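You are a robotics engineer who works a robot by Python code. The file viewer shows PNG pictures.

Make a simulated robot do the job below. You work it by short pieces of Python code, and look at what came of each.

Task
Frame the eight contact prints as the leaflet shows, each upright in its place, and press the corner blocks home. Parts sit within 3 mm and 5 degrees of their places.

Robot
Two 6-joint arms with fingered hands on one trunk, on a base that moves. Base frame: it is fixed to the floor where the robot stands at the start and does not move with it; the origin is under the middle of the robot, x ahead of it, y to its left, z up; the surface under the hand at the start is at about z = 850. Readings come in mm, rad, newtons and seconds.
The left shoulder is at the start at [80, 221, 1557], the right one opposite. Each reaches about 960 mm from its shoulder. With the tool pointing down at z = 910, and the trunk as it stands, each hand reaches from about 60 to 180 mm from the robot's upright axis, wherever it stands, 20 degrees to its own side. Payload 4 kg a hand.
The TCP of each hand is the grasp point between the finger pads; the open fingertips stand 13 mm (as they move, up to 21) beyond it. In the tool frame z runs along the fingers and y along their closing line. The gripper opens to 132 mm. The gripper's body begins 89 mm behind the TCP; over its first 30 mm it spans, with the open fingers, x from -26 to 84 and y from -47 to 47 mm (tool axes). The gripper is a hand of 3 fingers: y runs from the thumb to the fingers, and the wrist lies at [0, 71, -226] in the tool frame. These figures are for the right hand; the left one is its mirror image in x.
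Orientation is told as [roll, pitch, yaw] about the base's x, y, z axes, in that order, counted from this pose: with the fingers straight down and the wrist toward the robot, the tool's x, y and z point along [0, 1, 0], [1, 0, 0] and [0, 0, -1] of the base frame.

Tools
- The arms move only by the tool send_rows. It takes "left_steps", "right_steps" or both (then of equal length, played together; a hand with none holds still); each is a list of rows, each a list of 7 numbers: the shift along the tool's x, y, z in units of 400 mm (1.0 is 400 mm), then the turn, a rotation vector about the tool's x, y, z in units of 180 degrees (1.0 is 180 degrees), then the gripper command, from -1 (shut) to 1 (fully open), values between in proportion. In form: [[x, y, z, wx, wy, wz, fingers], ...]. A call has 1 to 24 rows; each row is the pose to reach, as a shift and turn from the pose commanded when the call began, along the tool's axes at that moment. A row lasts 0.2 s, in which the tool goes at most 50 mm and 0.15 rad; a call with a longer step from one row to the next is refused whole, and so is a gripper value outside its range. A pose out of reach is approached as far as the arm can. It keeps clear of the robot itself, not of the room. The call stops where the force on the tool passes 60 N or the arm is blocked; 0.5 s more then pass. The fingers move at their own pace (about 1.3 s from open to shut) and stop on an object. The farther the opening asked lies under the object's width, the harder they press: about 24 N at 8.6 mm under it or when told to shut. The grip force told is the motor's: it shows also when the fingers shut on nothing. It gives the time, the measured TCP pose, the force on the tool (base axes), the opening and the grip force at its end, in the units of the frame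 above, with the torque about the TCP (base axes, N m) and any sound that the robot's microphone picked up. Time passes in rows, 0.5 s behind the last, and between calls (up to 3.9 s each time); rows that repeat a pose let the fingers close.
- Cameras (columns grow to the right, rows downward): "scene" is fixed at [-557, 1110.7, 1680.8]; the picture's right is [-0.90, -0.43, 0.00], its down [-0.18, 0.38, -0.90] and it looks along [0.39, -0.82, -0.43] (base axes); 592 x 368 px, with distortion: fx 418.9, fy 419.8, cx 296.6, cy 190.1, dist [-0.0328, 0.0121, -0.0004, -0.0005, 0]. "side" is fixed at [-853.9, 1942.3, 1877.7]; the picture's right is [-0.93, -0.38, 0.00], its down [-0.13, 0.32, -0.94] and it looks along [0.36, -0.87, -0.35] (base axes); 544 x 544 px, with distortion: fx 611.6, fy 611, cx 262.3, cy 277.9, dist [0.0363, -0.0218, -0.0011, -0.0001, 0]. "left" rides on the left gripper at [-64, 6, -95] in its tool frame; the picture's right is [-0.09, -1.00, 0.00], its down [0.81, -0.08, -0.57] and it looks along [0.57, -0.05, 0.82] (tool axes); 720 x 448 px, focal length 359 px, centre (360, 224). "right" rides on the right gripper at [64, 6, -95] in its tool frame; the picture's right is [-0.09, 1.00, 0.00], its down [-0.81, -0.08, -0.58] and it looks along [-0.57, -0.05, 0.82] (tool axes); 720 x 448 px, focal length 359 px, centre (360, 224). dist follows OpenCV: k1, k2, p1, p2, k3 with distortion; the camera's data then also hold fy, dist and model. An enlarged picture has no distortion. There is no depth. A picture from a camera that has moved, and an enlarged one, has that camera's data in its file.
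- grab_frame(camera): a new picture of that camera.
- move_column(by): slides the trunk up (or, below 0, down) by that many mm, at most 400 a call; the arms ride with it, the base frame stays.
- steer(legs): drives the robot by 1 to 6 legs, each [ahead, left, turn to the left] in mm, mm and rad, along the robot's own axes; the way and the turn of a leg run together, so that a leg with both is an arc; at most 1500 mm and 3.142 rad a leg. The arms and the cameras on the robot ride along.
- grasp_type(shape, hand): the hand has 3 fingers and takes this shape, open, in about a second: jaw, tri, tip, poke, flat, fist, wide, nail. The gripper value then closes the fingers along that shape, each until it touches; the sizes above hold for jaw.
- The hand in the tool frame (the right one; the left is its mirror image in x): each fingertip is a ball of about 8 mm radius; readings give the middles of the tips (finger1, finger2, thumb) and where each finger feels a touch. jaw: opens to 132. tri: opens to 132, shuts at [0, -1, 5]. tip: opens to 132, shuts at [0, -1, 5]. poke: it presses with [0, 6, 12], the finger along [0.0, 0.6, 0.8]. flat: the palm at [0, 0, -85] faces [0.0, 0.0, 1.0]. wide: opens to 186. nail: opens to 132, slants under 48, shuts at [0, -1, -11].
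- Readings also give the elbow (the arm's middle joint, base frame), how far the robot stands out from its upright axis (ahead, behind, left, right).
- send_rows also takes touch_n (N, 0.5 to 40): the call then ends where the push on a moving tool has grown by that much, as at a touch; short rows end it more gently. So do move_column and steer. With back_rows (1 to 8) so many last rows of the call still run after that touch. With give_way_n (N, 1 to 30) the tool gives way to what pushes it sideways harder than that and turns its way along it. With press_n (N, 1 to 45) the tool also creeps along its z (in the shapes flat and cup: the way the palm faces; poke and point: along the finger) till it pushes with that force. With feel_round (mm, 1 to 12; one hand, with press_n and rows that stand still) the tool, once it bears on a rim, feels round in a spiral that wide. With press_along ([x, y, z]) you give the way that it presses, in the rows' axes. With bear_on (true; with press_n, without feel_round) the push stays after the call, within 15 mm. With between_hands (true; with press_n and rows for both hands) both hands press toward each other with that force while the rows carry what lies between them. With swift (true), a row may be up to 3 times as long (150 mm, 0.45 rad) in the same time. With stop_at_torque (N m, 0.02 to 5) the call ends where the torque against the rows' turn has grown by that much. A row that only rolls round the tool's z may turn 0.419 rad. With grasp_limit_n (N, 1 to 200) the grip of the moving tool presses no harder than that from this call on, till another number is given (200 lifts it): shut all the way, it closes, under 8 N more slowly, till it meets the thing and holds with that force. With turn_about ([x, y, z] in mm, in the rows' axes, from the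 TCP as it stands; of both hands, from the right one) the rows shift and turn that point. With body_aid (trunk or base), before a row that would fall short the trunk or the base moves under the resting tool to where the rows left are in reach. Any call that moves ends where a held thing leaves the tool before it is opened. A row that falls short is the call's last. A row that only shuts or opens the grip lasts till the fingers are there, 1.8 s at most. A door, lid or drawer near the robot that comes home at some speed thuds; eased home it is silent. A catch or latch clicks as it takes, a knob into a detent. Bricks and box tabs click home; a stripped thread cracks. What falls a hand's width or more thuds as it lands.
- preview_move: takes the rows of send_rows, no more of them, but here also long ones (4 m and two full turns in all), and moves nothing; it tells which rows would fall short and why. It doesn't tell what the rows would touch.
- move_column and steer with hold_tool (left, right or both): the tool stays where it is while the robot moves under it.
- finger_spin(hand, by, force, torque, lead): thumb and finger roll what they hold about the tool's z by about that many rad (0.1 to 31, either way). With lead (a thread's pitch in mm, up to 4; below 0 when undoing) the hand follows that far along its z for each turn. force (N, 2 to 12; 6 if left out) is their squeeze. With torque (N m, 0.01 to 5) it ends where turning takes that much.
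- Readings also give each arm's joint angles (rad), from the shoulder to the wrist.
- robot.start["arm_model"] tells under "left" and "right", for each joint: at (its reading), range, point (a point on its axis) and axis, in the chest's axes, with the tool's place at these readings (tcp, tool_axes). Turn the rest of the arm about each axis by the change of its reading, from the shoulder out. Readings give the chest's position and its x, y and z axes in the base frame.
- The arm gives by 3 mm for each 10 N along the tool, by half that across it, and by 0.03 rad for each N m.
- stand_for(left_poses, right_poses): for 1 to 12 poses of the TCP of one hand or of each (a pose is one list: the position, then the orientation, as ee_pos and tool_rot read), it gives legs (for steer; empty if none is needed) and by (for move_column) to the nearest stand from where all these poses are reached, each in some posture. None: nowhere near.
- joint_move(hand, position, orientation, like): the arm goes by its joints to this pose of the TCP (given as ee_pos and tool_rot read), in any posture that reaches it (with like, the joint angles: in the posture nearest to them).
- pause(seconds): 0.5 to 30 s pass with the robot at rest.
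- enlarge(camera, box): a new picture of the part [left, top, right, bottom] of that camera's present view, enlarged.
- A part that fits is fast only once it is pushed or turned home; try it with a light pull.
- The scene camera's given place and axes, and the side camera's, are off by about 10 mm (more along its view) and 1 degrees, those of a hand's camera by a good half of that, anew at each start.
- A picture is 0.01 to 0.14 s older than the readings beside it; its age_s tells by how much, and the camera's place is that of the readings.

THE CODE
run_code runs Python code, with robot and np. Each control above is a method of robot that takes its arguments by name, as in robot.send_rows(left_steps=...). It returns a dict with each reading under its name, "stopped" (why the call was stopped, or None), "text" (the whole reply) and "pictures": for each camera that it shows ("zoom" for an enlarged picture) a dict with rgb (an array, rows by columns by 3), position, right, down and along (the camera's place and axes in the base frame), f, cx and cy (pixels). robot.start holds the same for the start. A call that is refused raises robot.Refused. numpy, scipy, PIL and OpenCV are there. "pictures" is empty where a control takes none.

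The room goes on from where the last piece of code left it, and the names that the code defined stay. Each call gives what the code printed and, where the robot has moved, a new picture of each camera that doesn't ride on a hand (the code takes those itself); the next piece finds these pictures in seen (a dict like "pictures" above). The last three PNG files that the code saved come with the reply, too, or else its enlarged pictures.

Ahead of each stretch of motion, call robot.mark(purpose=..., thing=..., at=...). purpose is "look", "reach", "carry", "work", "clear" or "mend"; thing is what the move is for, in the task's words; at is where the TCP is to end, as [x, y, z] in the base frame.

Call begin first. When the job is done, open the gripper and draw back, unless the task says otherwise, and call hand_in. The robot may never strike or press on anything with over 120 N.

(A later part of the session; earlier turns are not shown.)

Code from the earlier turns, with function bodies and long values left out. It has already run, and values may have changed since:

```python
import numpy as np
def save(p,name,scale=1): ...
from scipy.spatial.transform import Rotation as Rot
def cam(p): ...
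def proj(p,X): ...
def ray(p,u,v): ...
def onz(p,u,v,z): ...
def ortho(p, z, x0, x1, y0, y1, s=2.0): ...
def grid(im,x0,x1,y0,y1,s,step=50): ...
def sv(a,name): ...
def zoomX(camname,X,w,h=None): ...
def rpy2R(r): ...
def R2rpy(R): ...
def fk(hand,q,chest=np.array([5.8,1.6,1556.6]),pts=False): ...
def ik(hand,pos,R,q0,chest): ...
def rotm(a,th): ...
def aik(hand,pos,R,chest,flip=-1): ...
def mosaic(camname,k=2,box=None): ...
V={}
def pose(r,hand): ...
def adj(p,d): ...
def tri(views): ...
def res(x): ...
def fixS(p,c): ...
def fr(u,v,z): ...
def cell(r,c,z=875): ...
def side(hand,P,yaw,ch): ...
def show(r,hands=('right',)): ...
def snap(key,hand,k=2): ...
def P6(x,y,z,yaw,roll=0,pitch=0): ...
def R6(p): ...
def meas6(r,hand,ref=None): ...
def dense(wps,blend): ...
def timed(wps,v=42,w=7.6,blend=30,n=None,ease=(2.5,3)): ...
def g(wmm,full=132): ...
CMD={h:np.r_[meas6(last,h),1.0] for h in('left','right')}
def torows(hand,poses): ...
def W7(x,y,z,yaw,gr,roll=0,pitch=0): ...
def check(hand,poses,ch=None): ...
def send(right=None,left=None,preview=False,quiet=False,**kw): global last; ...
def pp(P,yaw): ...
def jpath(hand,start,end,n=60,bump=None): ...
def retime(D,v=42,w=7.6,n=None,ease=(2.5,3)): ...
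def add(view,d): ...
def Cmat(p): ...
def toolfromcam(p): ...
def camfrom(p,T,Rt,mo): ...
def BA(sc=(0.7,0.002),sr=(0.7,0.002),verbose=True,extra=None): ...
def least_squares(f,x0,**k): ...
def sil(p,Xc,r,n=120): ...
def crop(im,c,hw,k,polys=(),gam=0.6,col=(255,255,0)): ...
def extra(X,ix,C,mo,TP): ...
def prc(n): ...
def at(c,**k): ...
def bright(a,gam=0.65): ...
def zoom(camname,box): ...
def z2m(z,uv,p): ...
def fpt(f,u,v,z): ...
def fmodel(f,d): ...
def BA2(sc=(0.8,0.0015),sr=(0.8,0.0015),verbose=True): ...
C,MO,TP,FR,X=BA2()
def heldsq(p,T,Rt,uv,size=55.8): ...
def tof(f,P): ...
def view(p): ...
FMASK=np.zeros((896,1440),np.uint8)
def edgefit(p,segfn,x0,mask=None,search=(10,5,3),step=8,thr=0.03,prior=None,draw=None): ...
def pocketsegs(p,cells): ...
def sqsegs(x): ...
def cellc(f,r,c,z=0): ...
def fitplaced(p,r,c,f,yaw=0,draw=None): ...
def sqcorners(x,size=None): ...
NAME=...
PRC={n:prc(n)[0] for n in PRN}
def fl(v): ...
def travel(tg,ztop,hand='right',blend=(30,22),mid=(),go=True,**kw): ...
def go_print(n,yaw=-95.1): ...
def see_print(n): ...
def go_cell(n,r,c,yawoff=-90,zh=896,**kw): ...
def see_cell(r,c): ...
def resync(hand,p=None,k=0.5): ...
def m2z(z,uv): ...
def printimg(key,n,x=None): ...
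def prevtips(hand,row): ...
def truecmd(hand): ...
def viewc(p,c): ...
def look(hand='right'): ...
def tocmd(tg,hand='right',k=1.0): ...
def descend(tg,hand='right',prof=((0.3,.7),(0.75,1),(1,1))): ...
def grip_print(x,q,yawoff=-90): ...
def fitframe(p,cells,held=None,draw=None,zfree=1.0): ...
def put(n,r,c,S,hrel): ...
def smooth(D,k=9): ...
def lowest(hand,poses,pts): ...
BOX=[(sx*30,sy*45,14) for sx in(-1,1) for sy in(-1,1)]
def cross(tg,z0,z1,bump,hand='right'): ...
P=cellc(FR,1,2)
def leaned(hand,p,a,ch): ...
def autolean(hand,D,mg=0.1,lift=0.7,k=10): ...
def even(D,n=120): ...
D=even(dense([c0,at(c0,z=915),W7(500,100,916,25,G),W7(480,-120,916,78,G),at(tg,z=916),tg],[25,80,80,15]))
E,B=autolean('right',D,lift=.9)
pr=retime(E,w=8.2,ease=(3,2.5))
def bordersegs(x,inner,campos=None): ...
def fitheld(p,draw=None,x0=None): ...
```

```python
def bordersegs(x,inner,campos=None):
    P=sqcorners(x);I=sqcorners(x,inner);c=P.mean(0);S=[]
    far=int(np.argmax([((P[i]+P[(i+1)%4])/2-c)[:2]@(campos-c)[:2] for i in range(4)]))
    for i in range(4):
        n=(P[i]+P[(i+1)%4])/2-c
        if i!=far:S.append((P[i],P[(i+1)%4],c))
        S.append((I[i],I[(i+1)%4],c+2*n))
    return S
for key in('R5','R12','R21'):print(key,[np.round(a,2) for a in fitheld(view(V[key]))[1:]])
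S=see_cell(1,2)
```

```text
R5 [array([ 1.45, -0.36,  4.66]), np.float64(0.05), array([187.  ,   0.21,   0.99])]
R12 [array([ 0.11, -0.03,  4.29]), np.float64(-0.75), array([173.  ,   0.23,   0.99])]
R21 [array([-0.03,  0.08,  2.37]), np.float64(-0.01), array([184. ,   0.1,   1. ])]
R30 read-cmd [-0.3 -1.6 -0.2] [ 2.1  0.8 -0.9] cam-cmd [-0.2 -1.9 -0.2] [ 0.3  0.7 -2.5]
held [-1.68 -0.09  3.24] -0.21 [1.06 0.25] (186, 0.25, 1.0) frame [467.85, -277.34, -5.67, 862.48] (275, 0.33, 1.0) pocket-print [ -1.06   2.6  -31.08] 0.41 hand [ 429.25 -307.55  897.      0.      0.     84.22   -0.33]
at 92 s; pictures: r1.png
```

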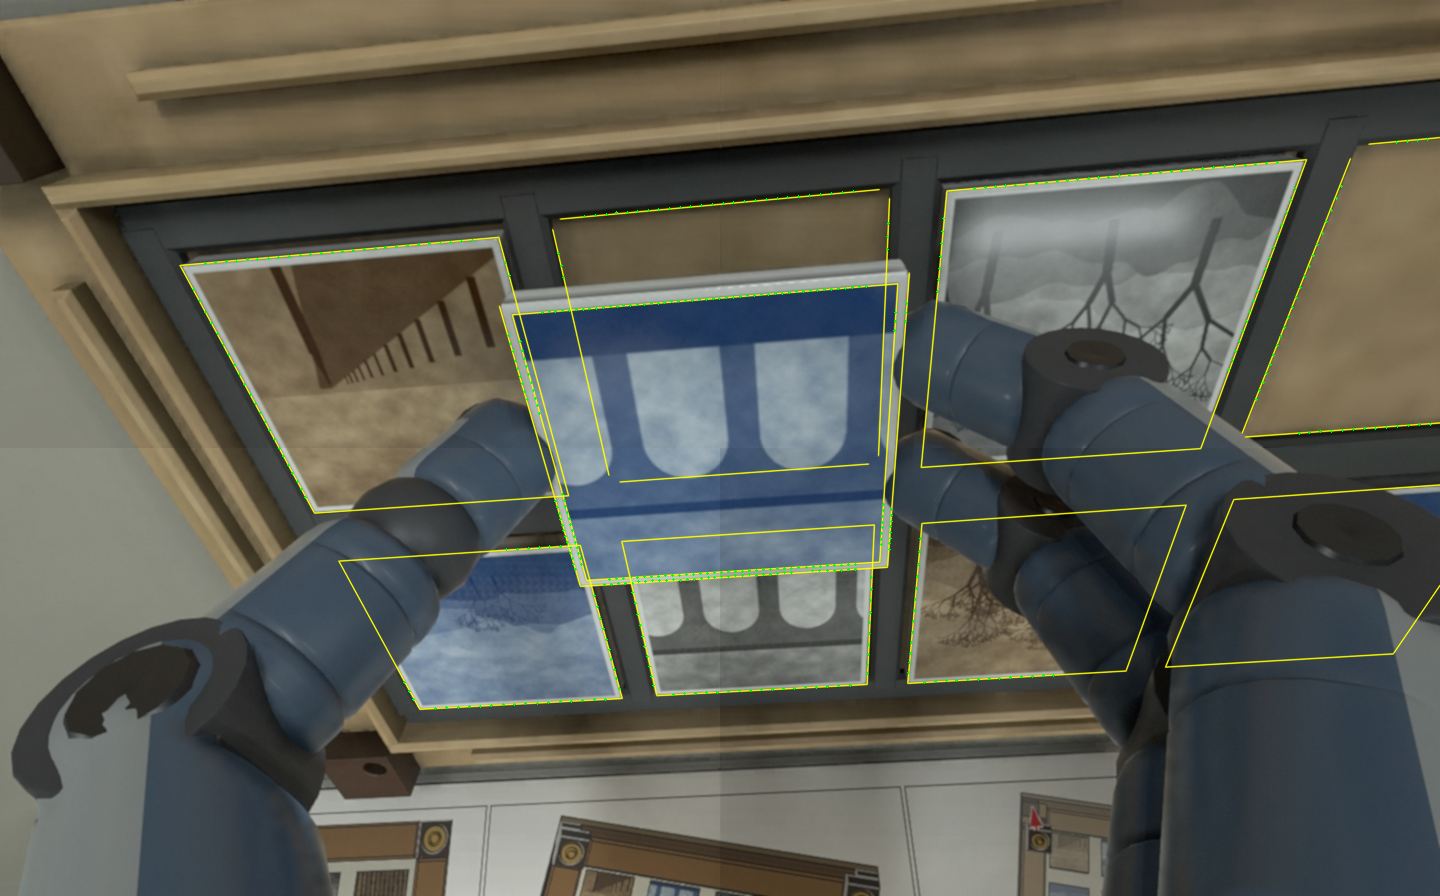

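```python
def fitplaced(p,r,c,f,yaw=0,draw=None):
    x0=[*cellc(f,r,c,4.6),f['th']+yaw,0,0]
    x,q=edgefit(p,lambda y:bordersegs(y,53.3,p['position']),x0,FMASK,search=(14,6,3),prior=[5,5,3,5,3,3],draw=draw,thr=.05)
    return np.round(tof(f,x[:3])-[(0.5-r)*f['pu'],(1.5-c)*f['pv'],0],2),round(x[3]-f['th']-yaw,2),np.round(x[4:],2),q
put('ba',1,2,S,19.2)
c=PRC['fa'];c0=CMD['right'].copy();G=g(61)
tg=W7(c[0],c[1],893,85,G)
D=even(dense([c0,at(c0,z=916),W7(410,-100,918,92,G),W7(c[0],c[1]-20,912,90,G),tg],[25,80,20]))
pr=retime(D,w=8.2,ease=(3,2.5));pr=np.vstack([pr,at(tg,z=875)]);print(np.round(pr,1),check('right',pr));send(right=pr,preview=True)
```

```text
right meas-cmd [ 0.41 -1.35  0.02  0.23  0.    0.05]
R31 read-cmd [ 0.4 -1.4  0. ] [0.4 4.  0.9] cam-cmd [ 0.9 -0.5  0.1] [ 0.2  1.1 -0.4]
held [-1.67 -0.11  3.2 ] -0.18 [1.11 0.24] (189, 0.1, 1.0) frame [468.46, -277.57, -5.62, 862.1] (308, 0.31, 0.98) pocket-print [ -0.11  -0.96 -16.66] -0.09 hand [ 428.19 -304.95  881.88    0.      0.     84.63   -0.33]
height 19.9 [0.1, -0.3, 0.9]
right meas-cmd [ 0.41 -1.45  0.12  0.23  0.    0.05]
None [0.4, -0.3, 0.2] 57.9
R32 read-cmd [ 0.4 -1.5  0.1] [0.4 4.  0.9] cam-cmd [ 0.9 -0.6  0.2] [ 0.2  1.1 -0.6]
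after [468.48, -277.6, -5.6, 862.06] (279, 0.32, 0.96) (array([-0.31,  0.92,  4.73]), np.float64(-0.08), array([0.02, 0.44]), (202, 0.13, 0.89))
[[ 428.2 -304.9  888.5    0.     0.    84.6   -0.1]
 [ 427.8 -300.5  907.6    0.     0.    84.8   -0.1]
 [ 425.1 -270.   916.3    0.     0.    85.9   -0.1]
 [ 421.6 -230.3  916.7    0.     0.    87.3   -0.1]
 [ 418.  -190.5  917.1    0.     0.    88.7   -0.1]
 [ 414.5 -150.8  917.4    0.     0.    90.    -0.1]
 [ 411.1 -111.1  917.2    0.     0.    90.9   -0.1]
 [ 407.6  -71.3  916.5    0.     0.    91.2   -0.1]
 [ 404.3  -31.6  915.3    0.     0.    91.1   -0.1]
 [ 400.9    8.1  913.8    0.     0.    90.6   -0.1]
 [ 397.8   47.6  910.5    0.     0.    89.6   -0.1]
 [ 397.1   68.1  898.5    0.     0.    86.4   -0.1]
 [ 397.1   73.9  893.     0.     0.    85.    -0.1]
 [ 397.1   73.9  875.     0.     0.    85.    -0.1]] 0.65/1.51 0.6/1.58 0.54/1.64 0.48/1.67 0.42/1.69 0.36/1.7 0.29/1.69 0.23/1.67 0.16/1.63 0.1/1.58 0.06/1.5 0.05/1.41 0.05/1.38 0.1/1.31
every row is in reach
right fingertips at the last pose, as now bent (base frame): [[388.0, 112.0, 870.0], [412.0, 110.0, 870.0], [394.0, 36.0, 871.0]]
at 94 s; pictures: scene, side, r1.png, r2.png
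```

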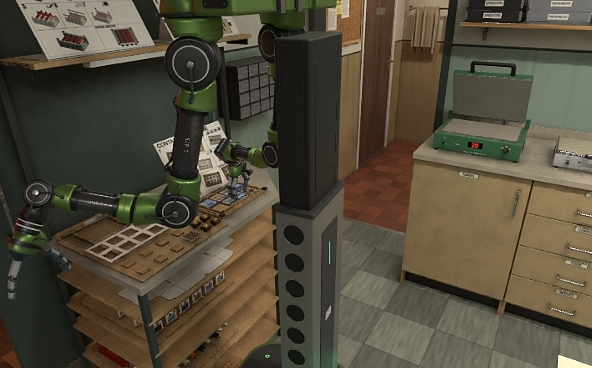

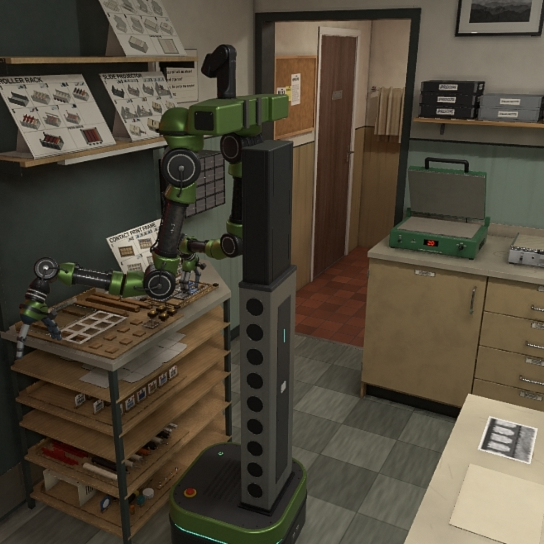

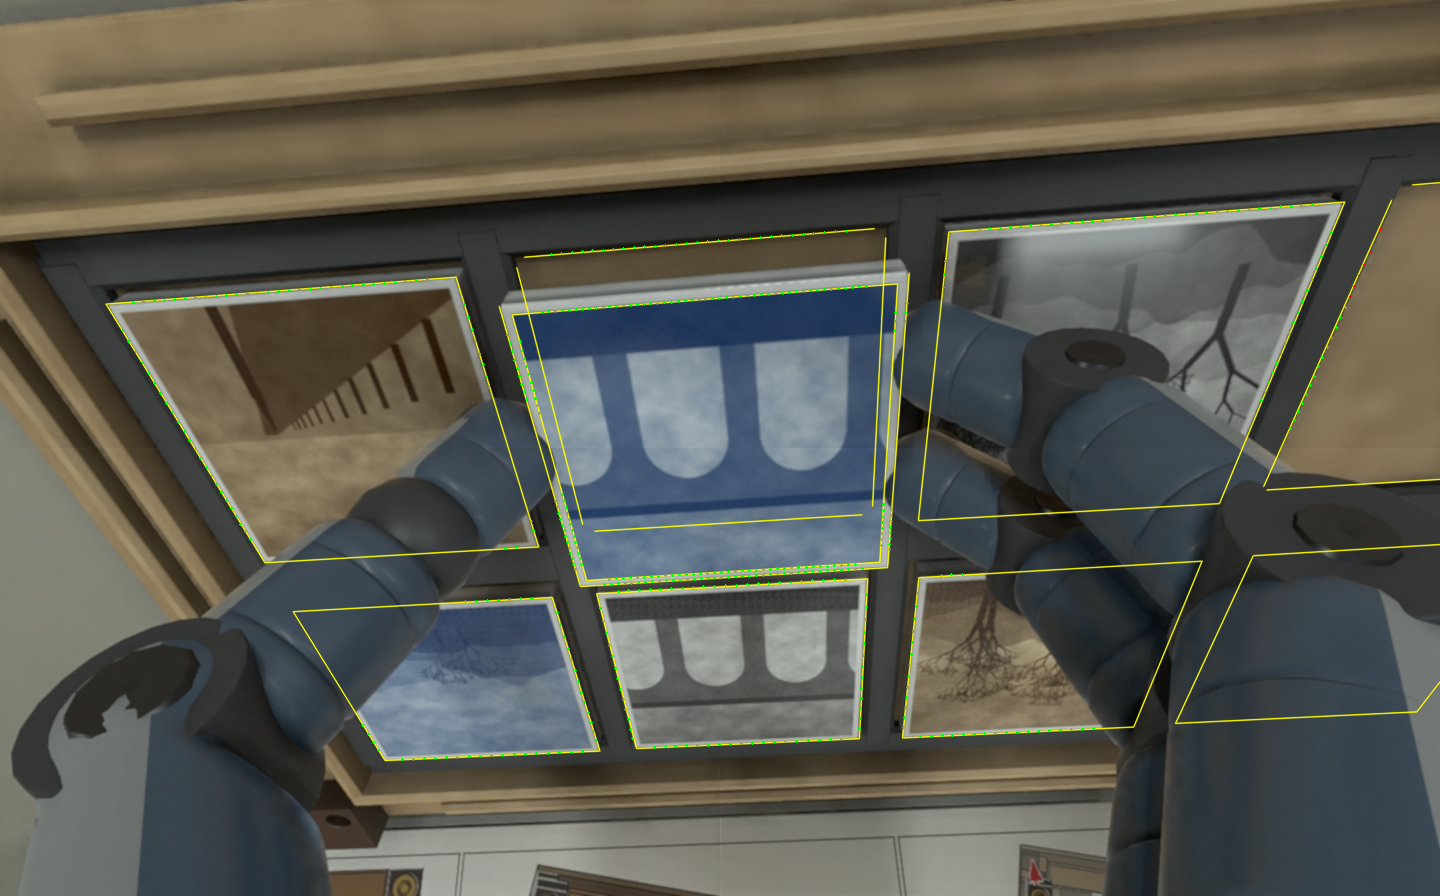

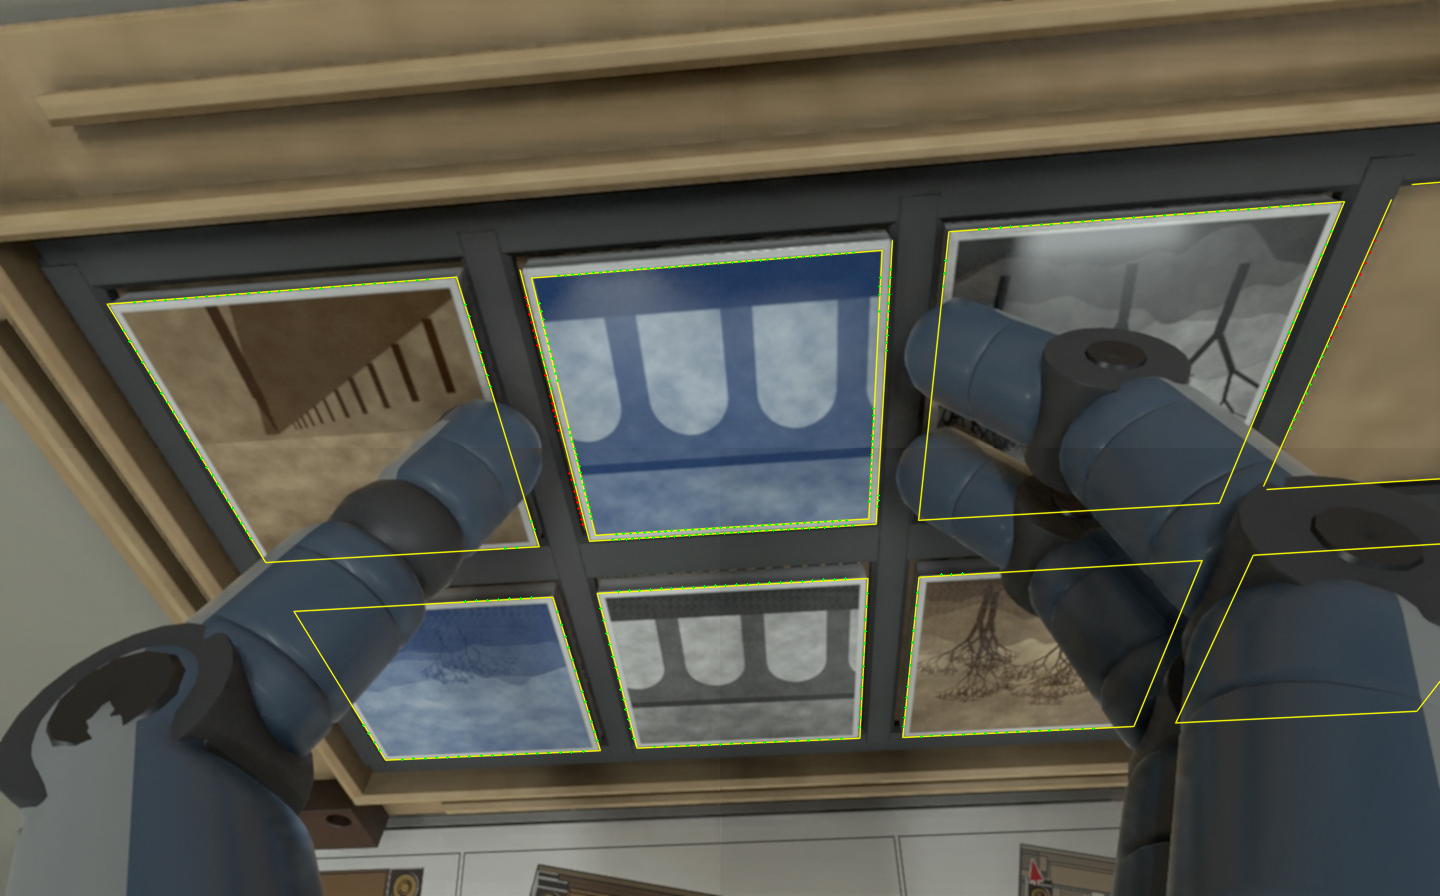

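```python
ims=[]
for key in('R1','R2','R5','R11'):
    p=view(V[key]);p['rgb']=bright(p['rgb'],.6)
    ims.append(grid(ortho(p,884,350,470,-80,110,3.7),350,470,-80,110,3.7,10))
sv(np.vstack([np.hstack(ims[:2]),np.hstack(ims[2:])]),'o1.png')
save(V['R11'],'r.png')
```

```text
at 94 s; pictures: o1.png, r.png
```

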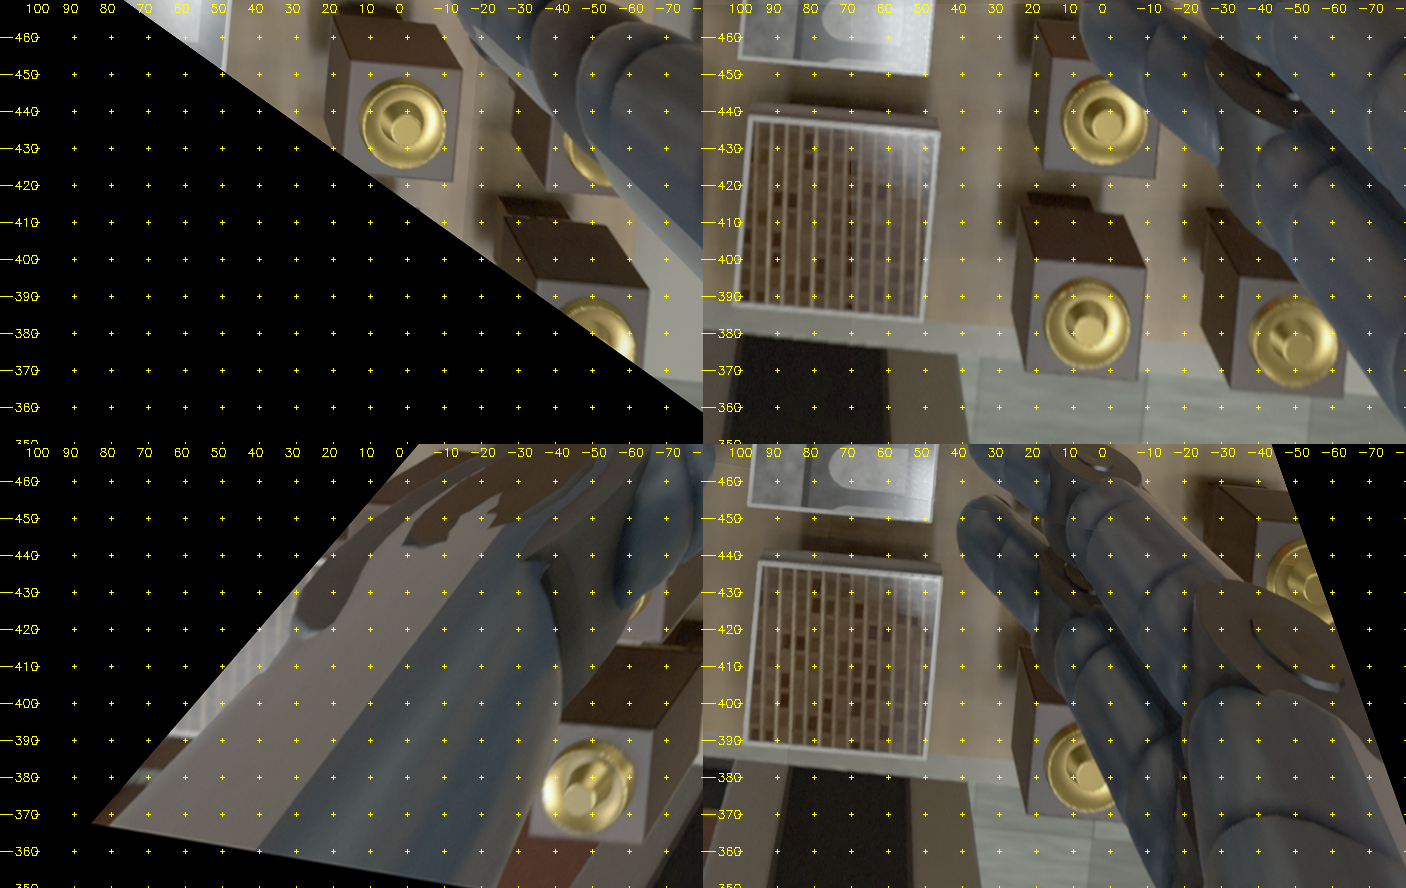

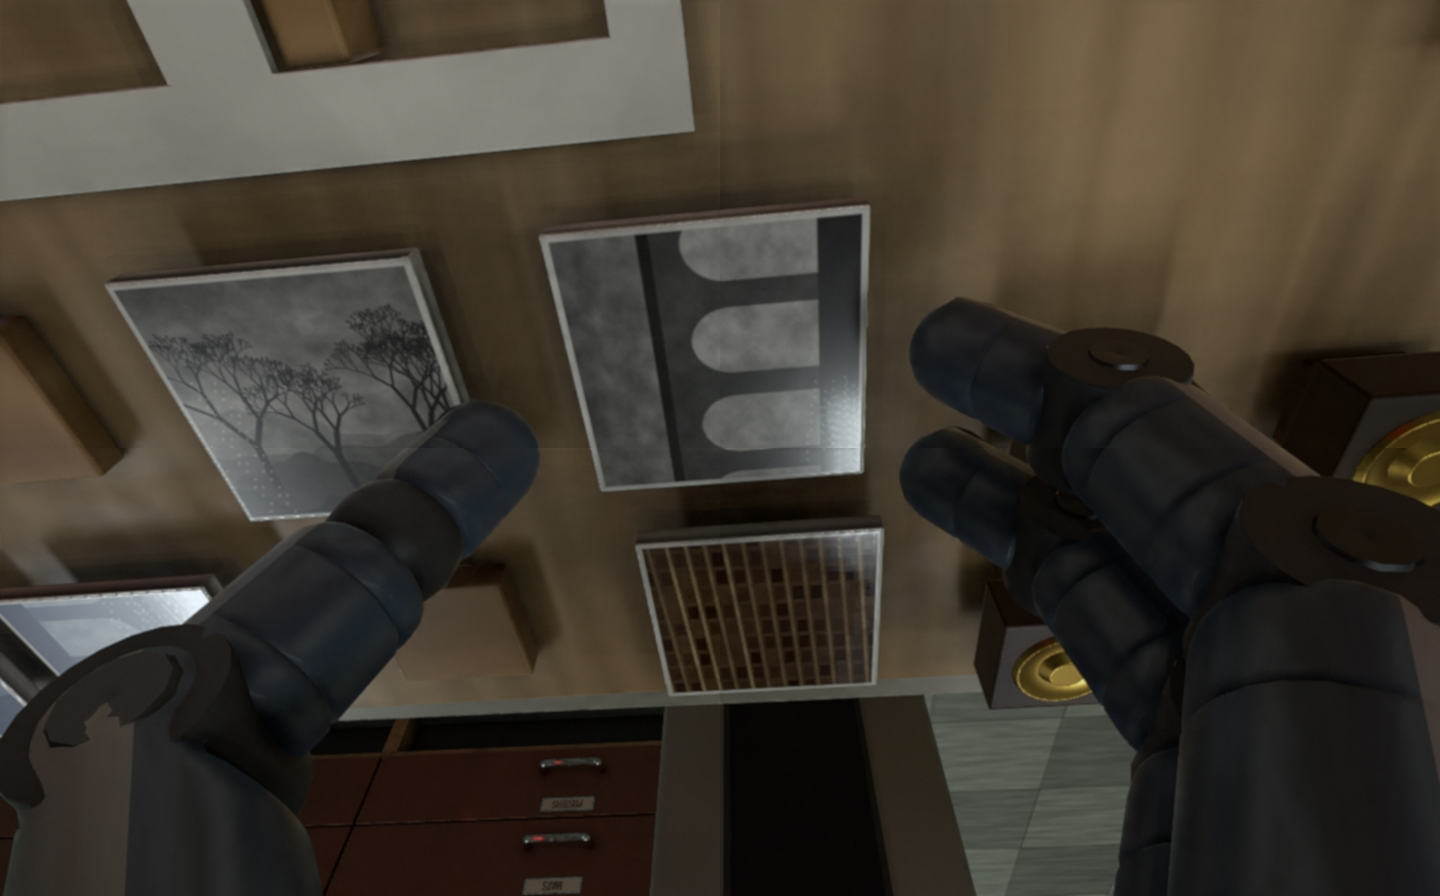

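```python
def toolray(hand,u,v):
    p=camfrom(dict(cam=hand,f=718.5,cx=720,cy=448),np.zeros(3),np.eye(3),MO[hand]);return p['position'],ray(p,u,v)
def onx(hand,u,v,x):
    o,d=toolray(hand,u,v);return o+d*(x-o[0])/d[0]
for nm,uv,xs in(('f1 dip cap',(1118,352),(20,21.5,23)),('f1 pip cap',(1372,536),(22,23.5,25)),('f2 dip cap',(1075,503),(-4,-2.5,-1)),('thumb dip ball',(392,535),(0,)),('thumb ip cap',(105,690),(10,12,14)),('thumb tip',(484,458),(0,))):
    print(nm,[np.round(onx('right',*uv,x),1) for x in xs])
print(V['R11']['tips'])
o=np.array(tri([(view(V['R1']),(50,434)),(view(V['R2']),(992,574))]));print(o)
print(tri([(view(V['R2']),(866,622)),(view(V['R11']),(1003,626))]),tri([(view(V['R2']),(855,681)),(view(V['R11']),(990,709))]))
```

```text
f1 dip cap [array([ 20. ,  50.6, -11.7]), array([ 21.5,  49.1, -14.3]), array([ 23. ,  47.6, -16.9])]
f1 pip cap [array([ 22. ,  54.2, -47.2]), array([ 23.5,  52.6, -48.7]), array([ 25. ,  50.9, -50.1])]
f2 dip cap [array([ -4. ,  50.2, -11.5]), array([ -2.5,  49.2, -13.2]), array([ -1. ,  48.3, -14.9])]
thumb dip ball [array([  0. , -46.7, -13.4])]
thumb ip cap [array([ 10. , -59.8, -45.8]), array([ 12. , -57.4, -47.4]), array([ 14., -55., -49.])]
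thumb tip [array([  0. , -38.2,   4.2])]
[[ 11.8  38.1   6. ]
 [-12.5  36.6   5. ]
 [  0.1 -38.4   4.5]]
[431.98747273  -6.96505077 893.72511928]
[424.95887768  28.49803022 904.65023593] [374.00164791  23.62479624 886.7939873 ]
at 94 s; pictures: none, as the robot has not moved
```

```python
def see_print(n):
    p=look();im=bright(p['rgb'],.8);c=PRC[n]
    x,q=edgefit(p,lambda y:bordersegs(y,53.3,p['position']),[c[0],c[1],871,-5.1,0,0],FMASK,search=(14,6,3),prior=[5,5,1,5,.5,.5],draw=im,thr=.05)
    print(n,'seen',np.round(x,2),q,'hand',np.round(CMD['right'],2));sv(im,'r1.png');return x,q
c=PRC['fa'];c0=CMD['right'].copy();G=g(58.8)
tg=W7(c[0],c[1],895,85,G)
D=even(dense([c0,at(c0,z=916),W7(410,-100,918,92,G),W7(c[0],c[1]-8,912,90,G),tg],[25,80,18]))
pr=retime(D,w=8.2,ease=(3,3));print(check('right',pr));send(right=pr,preview=True)
robot.mark(purpose='reach',thing=NAME['fa'],at=[float(c[0]),float(c[1]),875.5])
send(right=pr);x,q=see_print('fa')
```

```text
0.65/1.51 0.6/1.58 0.54/1.64 0.48/1.68 0.41/1.7 0.35/1.7 0.28/1.69 0.21/1.66 0.14/1.62 0.09/1.56 0.05/1.49 0.04/1.41 0.04/1.38
every row is in reach
right fingertips at the last pose, as now bent (base frame): [[388.0, 112.0, 890.0], [412.0, 110.0, 890.0], [394.0, 36.0, 891.0]]
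right meas-cmd [-0.27  0.44  0.5   0.11  0.23  0.26]
t 97.2 stopped None chest [11.0, 103.3, 1557.2] base [4.5, 98.2, 0.002]
  right [396.8, 74.3, 895.5] [ 0.11  0.23 85.26] F [-0.4, 0.8, -0.4] M [0.0, 0.03, 0.01] w 58.6 gf 0.0
   tips [[12.4, 37.7, 5.0], [-12.0, 37.5, 4.9], [0.8, -38.3, 4.0]] q [-0.698, 0.091, 0.0, 1.4, -0.522, -1.974, -0.878]
  * right joints allow a turn about the tool's z of [0.0, -2.094]
R33 read-cmd [-0.3  0.4  0.5] [-3.8  2.3  4.5] cam-cmd [ 0.2 -0.2 -0.4] [-3.8  1.4  0.9]
fa seen [397.44  74.09 870.96  -5.02   0.09   0.42] (239, 0.19, 1.0) hand [397.07  73.86 895.     0.     0.    85.    -0.11]
at 97 s; pictures: scene, side, r1.png
```

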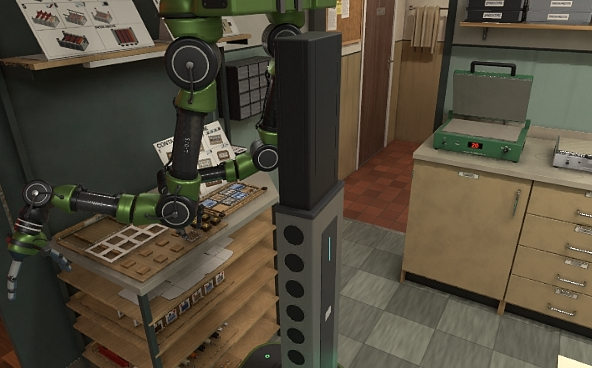

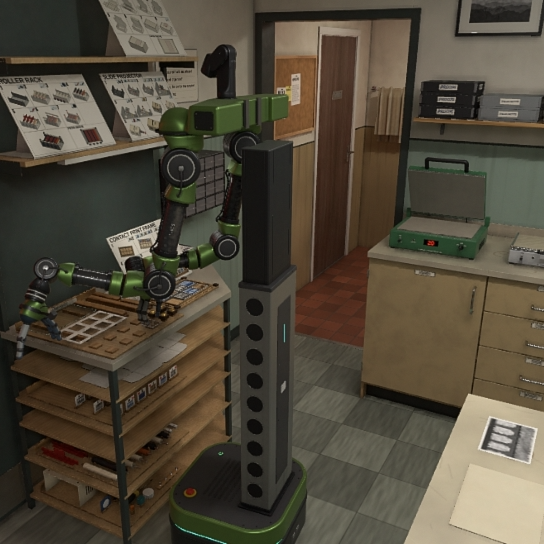

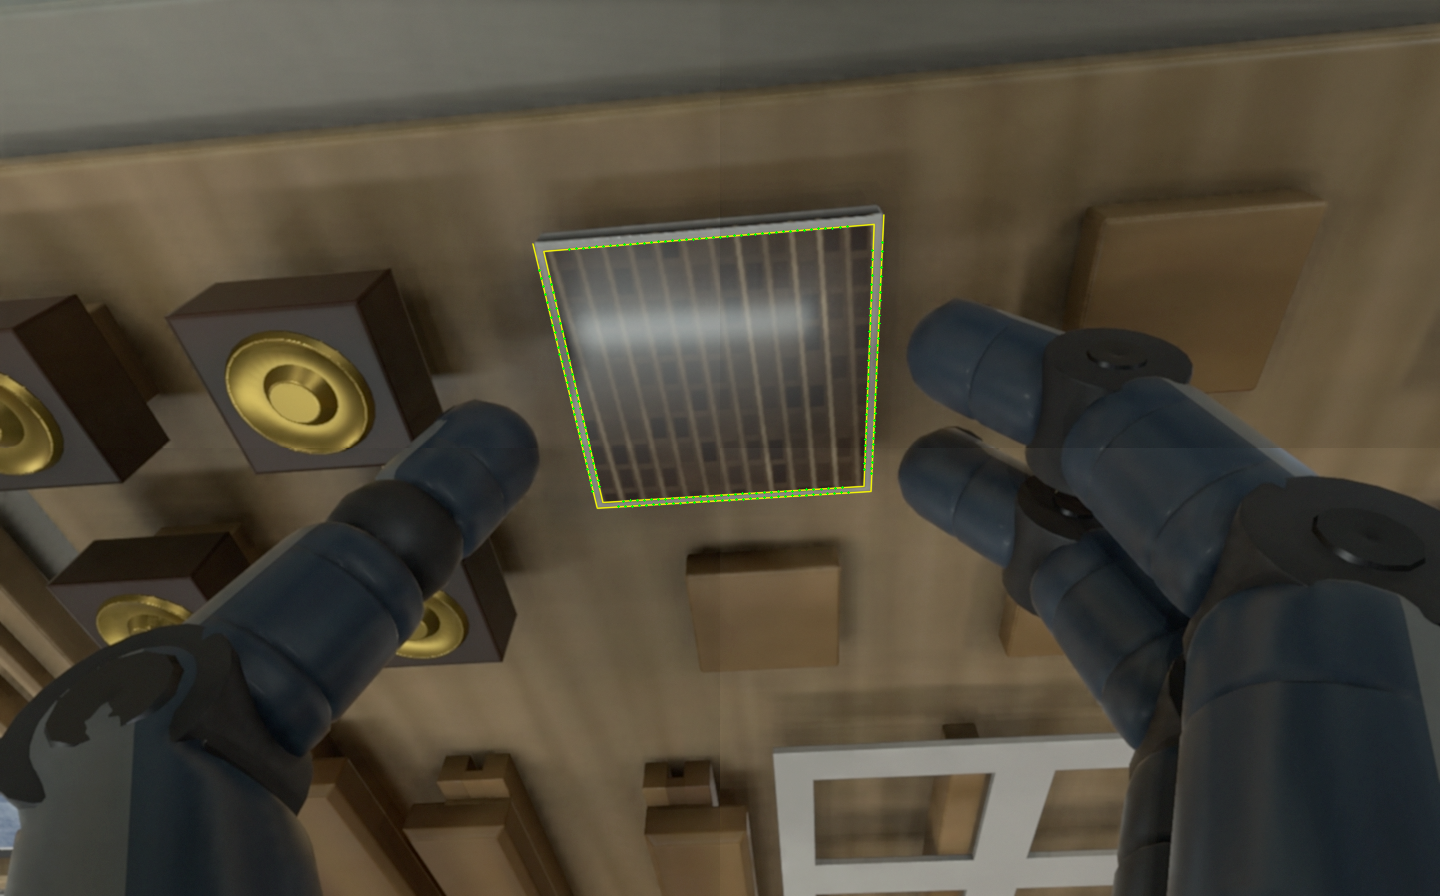

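```python
p33=viewc(V['R33'],V['R33']['est']);p2=view(V['R2'])
for a,b in(((358,307),(855,681)),((168,319),(945,686)),((256,472),(966,628))):print(np.round(tri([(p33,a),(p2,b)]),1))
x[2]-=0.6;grip_print(x,q,90)
c0=CMD['right'].copy();G=c0[6];P=cellc(FR,1,0);tg=W7(P[0],P[1],897,FR['th']-90,G)
D=even(dense([c0,at(c0,z=904),W7(470,60,918,60,G),W7(500,-20,920,-10,G),at(tg,z=918,y=P[1]+20,yaw=tg[5]+8),tg],[15,50,60,15]),160)
E,B=autolean('right',D,mg=.08,lift=.8,k=10);pr=retime(E,w=11.5,ease=(2.5,2.5))
print(np.round(B[::4]));print(np.round(pr,1));print(len(pr),check('right',pr),np.round(lowest('right',pr,BOX)));send(right=pr[:24],preview=True)
```

```text
[368.6  22.7 882.8]
[365.6  -8.8 882.1]
[395.6 -10.6 882.1]
right meas-cmd [ 1.22  0.07  1.15 -0.12  0.24 -0.22]
w 52.2 6.0 [[11.1, 28.0, 5.1], [-11.4, 28.5, 4.8], [0.2, -27.7, 4.8]] [0.2, 0.2, -0.6] None
[ 0.  1.  8. 14. 16. 18. 19. 21. 22. 22. 23. 24. 24. 25. 25. 25. 25. 25. 24. 24. 24. 23. 23. 22. 21. 20. 18. 17. 15. 14. 12.  9.  7.  4.  2.  0.  0.  0.  0.  0.]
[[ 397.5   74.4  883.2   -0.    -0.1   84.9   -0.3]
 [ 403.7   73.2  905.5   -2.1   -1.7   82.8   -0.3]
 [ 421.5   69.7  918.3   -9.    -8.2   77.3   -0.3]
 [ 446.6   63.3  927.2  -11.4  -13.1   68.3   -0.3]
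 [ 462.7   53.5  932.6  -11.1  -17.4   57.8   -0.3]
 [ 473.3   42.1  936.    -9.2  -21.    46.6   -0.3]
 [ 480.8   29.7  937.9   -5.8  -23.4   34.8   -0.3]
 [ 486.1   16.8  939.    -1.7  -24.9   22.6   -0.3]
 [ 489.5    3.   939.2    2.7  -24.7   10.2   -0.3]
 [ 490.8  -11.9  938.7    6.7  -23.1   -1.9   -0.3]
 [ 490.   -27.8  937.8    9.9  -20.7  -13.7   -0.3]
 [ 486.9  -44.7  936.1   11.8  -17.2  -24.9   -0.3]
 [ 481.6  -62.4  933.5   12.1  -13.1  -35.4   -0.3]
 [ 474.3  -80.9  930.4   10.9   -8.9  -45.7   -0.3]
 [ 466.7  -98.9  926.4    8.    -5.   -55.4   -0.3]
 [ 459.4 -116.1  921.8    3.6   -1.7  -65.    -0.3]
 [ 451.6 -134.6  918.5    0.2   -0.1  -75.5   -0.3]
 [ 444.1 -155.   915.4    0.     0.   -86.8   -0.3]
 [ 442.6 -170.4  902.9    0.     0.   -93.5   -0.3]
 [ 442.6 -176.   897.     0.     0.   -95.8   -0.3]]
20 0.08/1.34 0.04/1.44 0.1/1.56 0.11/1.58 0.11/1.59 0.1/1.61 0.09/1.62 0.09/1.63 0.09/1.63 0.09/1.63 0.1/1.63 0.1/1.63 0.11/1.62 0.11/1.61 0.12/1.58 0.12/1.55 0.15/1.53 0.23/1.56 0.3/1.54 0.33/1.52 [869. 889. 894. 898. 901. 903. 904. 907. 906. 905. 904. 904. 904. 904. 904. 905. 904. 901. 889. 883.]
right hand would fall short: row 20 (row 20: joint 5 at its end (1 is at the shoulder); short by 7.0 mm and 5.637 rad; another posture of the arm reaches the last pose; with body_aid the robot looks for a place from which the rows are in reach)
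right fingertips at the last pose, as now bent (base frame): [[451.0, -211.0, 892.0], [427.0, -209.0, 892.0], [446.0, -141.0, 893.0]]
at 99 s; pictures: scene, side
```

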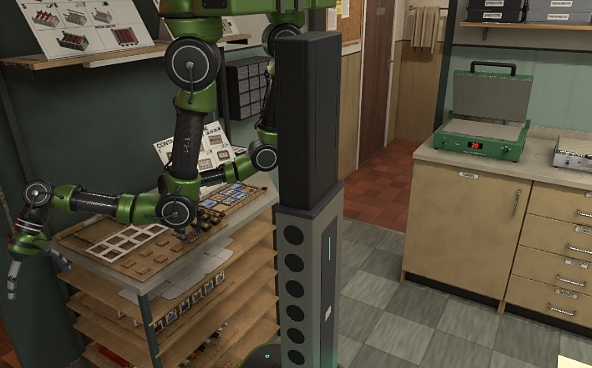

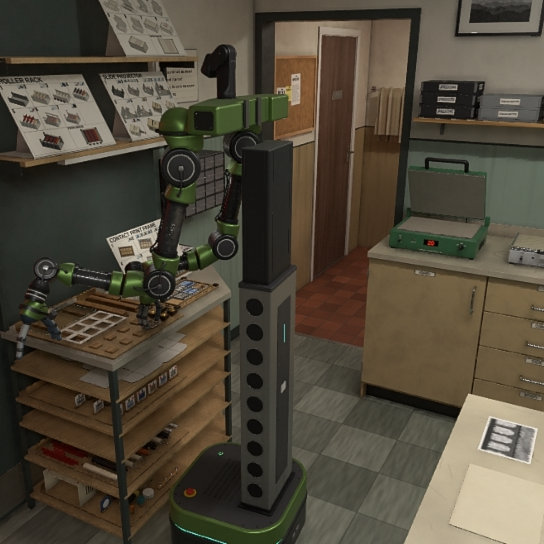

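```python
def torows(hand,poses):
    c=CMD[hand];Rc=R6(c);rows=[];prev=np.zeros(3)
    for p in poses:
        rv=Rot.from_matrix(Rc.T@R6(p)).as_rotvec();n=np.linalg.norm(rv)
        if n>1e-6:
            alt=rv*(n-2*np.pi)/n
            if np.linalg.norm(alt-prev)<np.linalg.norm(rv-prev):rv=alt
        prev=rv
        rows.append([float(x) for x in np.r_[Rc.T@(p[:3]-c[:3])/400,rv/np.pi,np.clip(p[6],-1,1)]])
    return rows
pr=retime(E,w=9.8,v=36,ease=(2.5,2.5));print(len(pr),check('right',pr))
t_=robot.preview_move(right_steps=torows('right',pr))['text'];print(t_)
assert 'every row' in t_
robot.mark(purpose='carry',thing=NAME['fa'],at=[float(P[0]),float(P[1]),885])
send(right=pr,swift=True);S=see_cell(1,0)
```

```text
23 0.08/1.34 0.04/1.42 0.08/1.53 0.11/1.58 0.11/1.59 0.1/1.6 0.1/1.61 0.09/1.62 0.09/1.62 0.09/1.63 0.09/1.63 0.1/1.63 0.1/1.63 0.11/1.63 0.11/1.62 0.11/1.61 0.11/1.59 0.12/1.56 0.12/1.53 0.17/1.54 0.24/1.56 0.3/1.53 0.33/1.52
every row is in reach
right fingertips at the last pose, as now bent (base frame): [[451.0, -211.0, 892.0], [427.0, -209.0, 892.0], [446.0, -141.0, 893.0]]
right meas-cmd [ 0.54 -0.28 -0.7   0.   -0.11 -0.02]
t 104.3 stopped None chest [10.3, 102.4, 1555.9] base [4.5, 98.2, 0.002]
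  right [443.1, -176.3, 896.3] [  0.    -0.11 -95.8 ] F [0.4, 0.5, -0.4] M [-0.02, 0.01, 0.01] w 52.3 gf 6.0
   tips [[11.9, 34.1, 5.1], [-12.6, 34.1, 4.5], [0.3, -34.5, 4.4]] q [0.354, -0.021, 0.0, 1.531, 0.677, -1.682, 1.335]
  * right_touch [[11.3, 27.6, 4.9], [-11.7, 28.8, 4.9], [-0.4, -28.0, 3.7]]
  * right joints allow a turn about the tool's z of [1.396, -0.524]
R34 read-cmd [ 0.5 -0.3 -0.7] [-2.   0.2 -0.3] cam-cmd [-0.4 -0.5 -1.6] [-1.4  1.6 -1.9]
held [ 0.57 -0.15  3.86] 0.17 [ 0.57 -0.34] (193, 0.23, 0.99) frame [467.1, -277.8, -5.79, 862.06] (221, 0.46, 1.0) pocket-print [ -1.03   0.65 -30.05] -0.12 hand [ 442.56 -176.02  897.      0.      0.    -95.78   -0.33]
at 104 s; pictures: scene, side, r1.png
```

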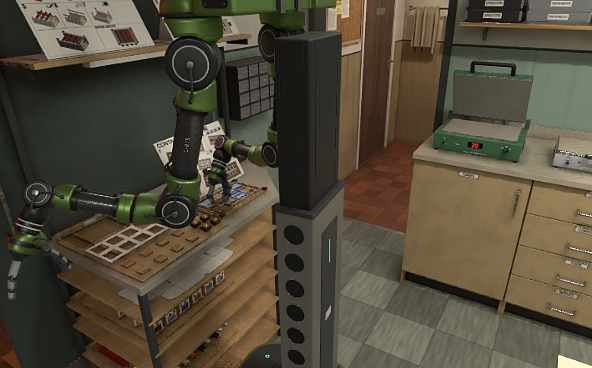

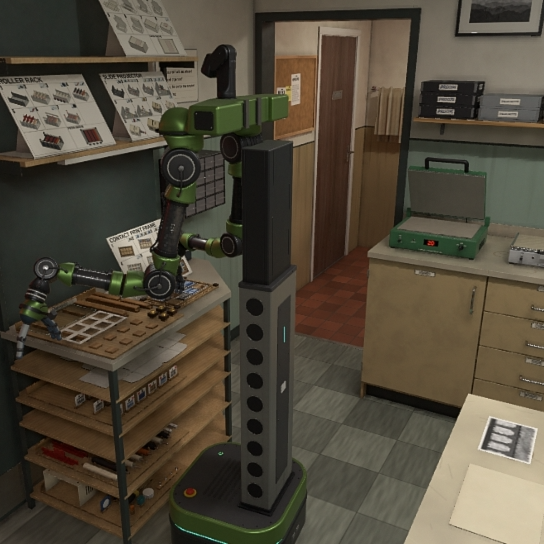

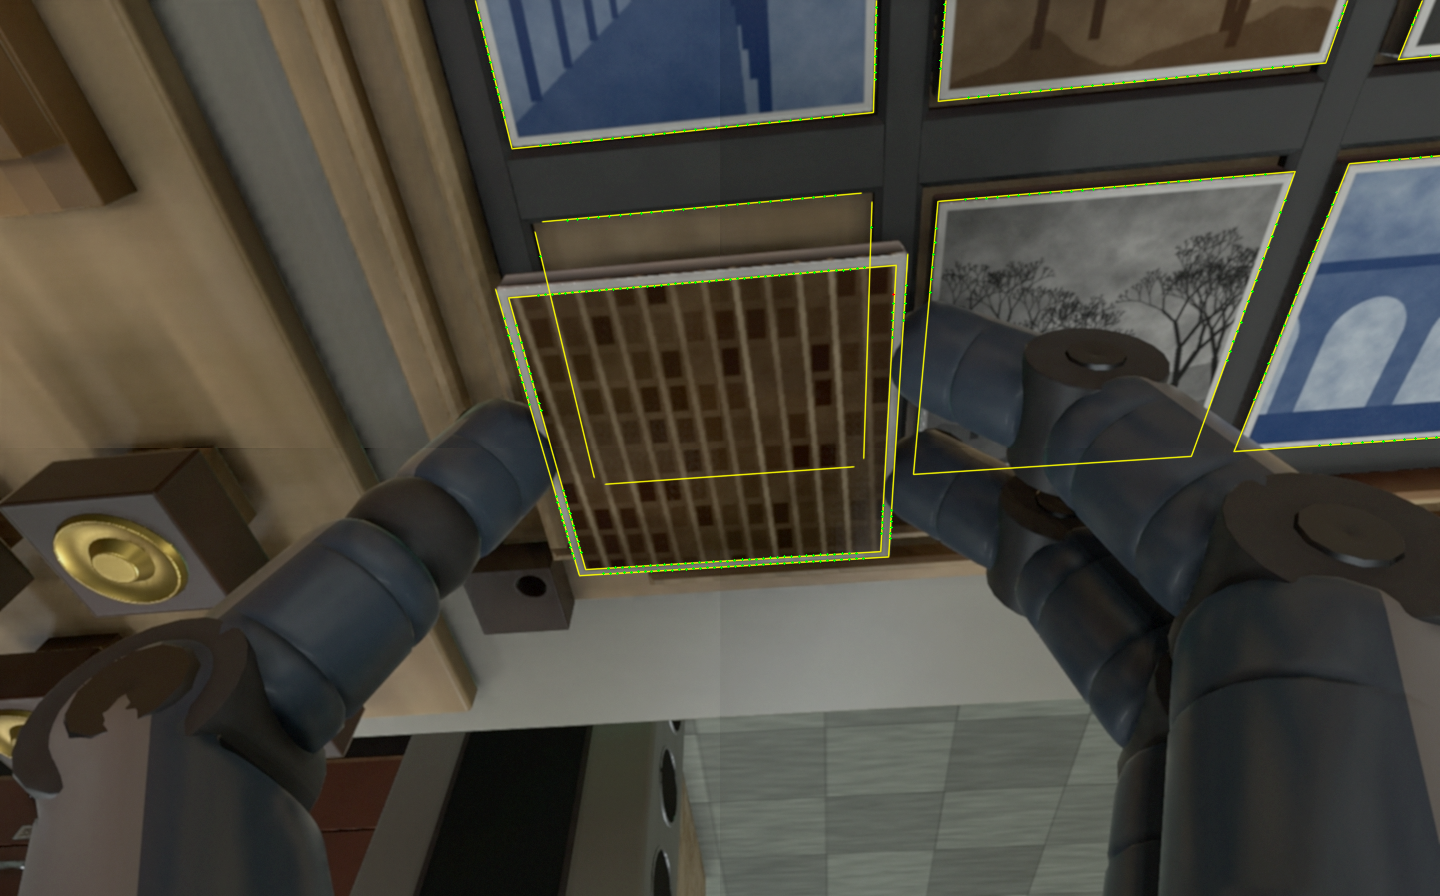

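```python
put('fa',1,0,S,23.8)
for n in sorted(X):
    if n[:2] in('ma','gl','tw','w1','le'):print(n,np.round(X[n],1))
ims=[]
for key,v in(('L0',C['L0']),('L1',C['L1']),('R2',C['R2']),('S0',C['S0'])):
    p=dict(v);p['rgb']=bright(p['rgb'],.7)
    ims.append(grid(ortho(p,875.5,500,860,40,350,2.2),500,860,40,350,2.2,20))
sv(np.vstack([np.hstack(ims[:2]),np.hstack(ims[2:])]),'o1.png')
```

```text
right meas-cmd [ 1.66  0.17  0.7   0.06 -0.17  0.1 ]
R35 read-cmd [1.7 0.2 0.7] [-3.1 -0.7  1.8] cam-cmd [0.7 1.  0.3] [-3.9  0.3  1.2]
held [ 0.55 -0.13  3.88] 0.17 [ 0.58 -0.36] (193, 0.14, 0.99) frame [467.47, -278.16, -5.8, 862.12] (218, 0.54, 1.0) pocket-print [ -0.57  -1.18 -21.33] -0.15 hand [ 441.54 -175.37  886.9     0.      0.    -95.9    -0.33]
height 25.2 [-0.3, -0.4, -0.6]
right meas-cmd [ 1.13  1.55  0.5   0.06 -0.17  0.25]
None [-1.0, 0.0, 0.1] 58.0
R36 read-cmd [1.1 1.6 0.5] [-3.1 -0.7  4.4] cam-cmd [-0.6  1.   0.7] [-2.8 -0.   4. ]
after [467.17, -278.13, -5.83, 861.88] (192, 0.47, 1.0) (array([-0.62,  0.46,  4.52]), np.float64(0.09), array([ 0.13, -0.29]), (231, 0.27, 1.0))
gl_fl [839.1 310.1 874. ]
gl_nl [694.5 321.6 874.8]
gl_nr [670.7  54.2 874.8]
leaf7 [ 647.8 -150.5  938.1]
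leaf_bl [ 602.9 -138.2  857.4]
leaf_br [ 559.9 -554.6  854.8]
mat_fl [681.2 322.8 875.3]
mat_fr [658.2  55.2 875.4]
mat_nl [534.7 335.9 875.5]
mat_nr [511.5  68.4 875.4]
twall_tl [854.3 311.4 889.3]
twall_tr [ 817.1 -128.4  885.8]
at 106 s; pictures: scene, side, r1.png, r2.png, o1.png
```

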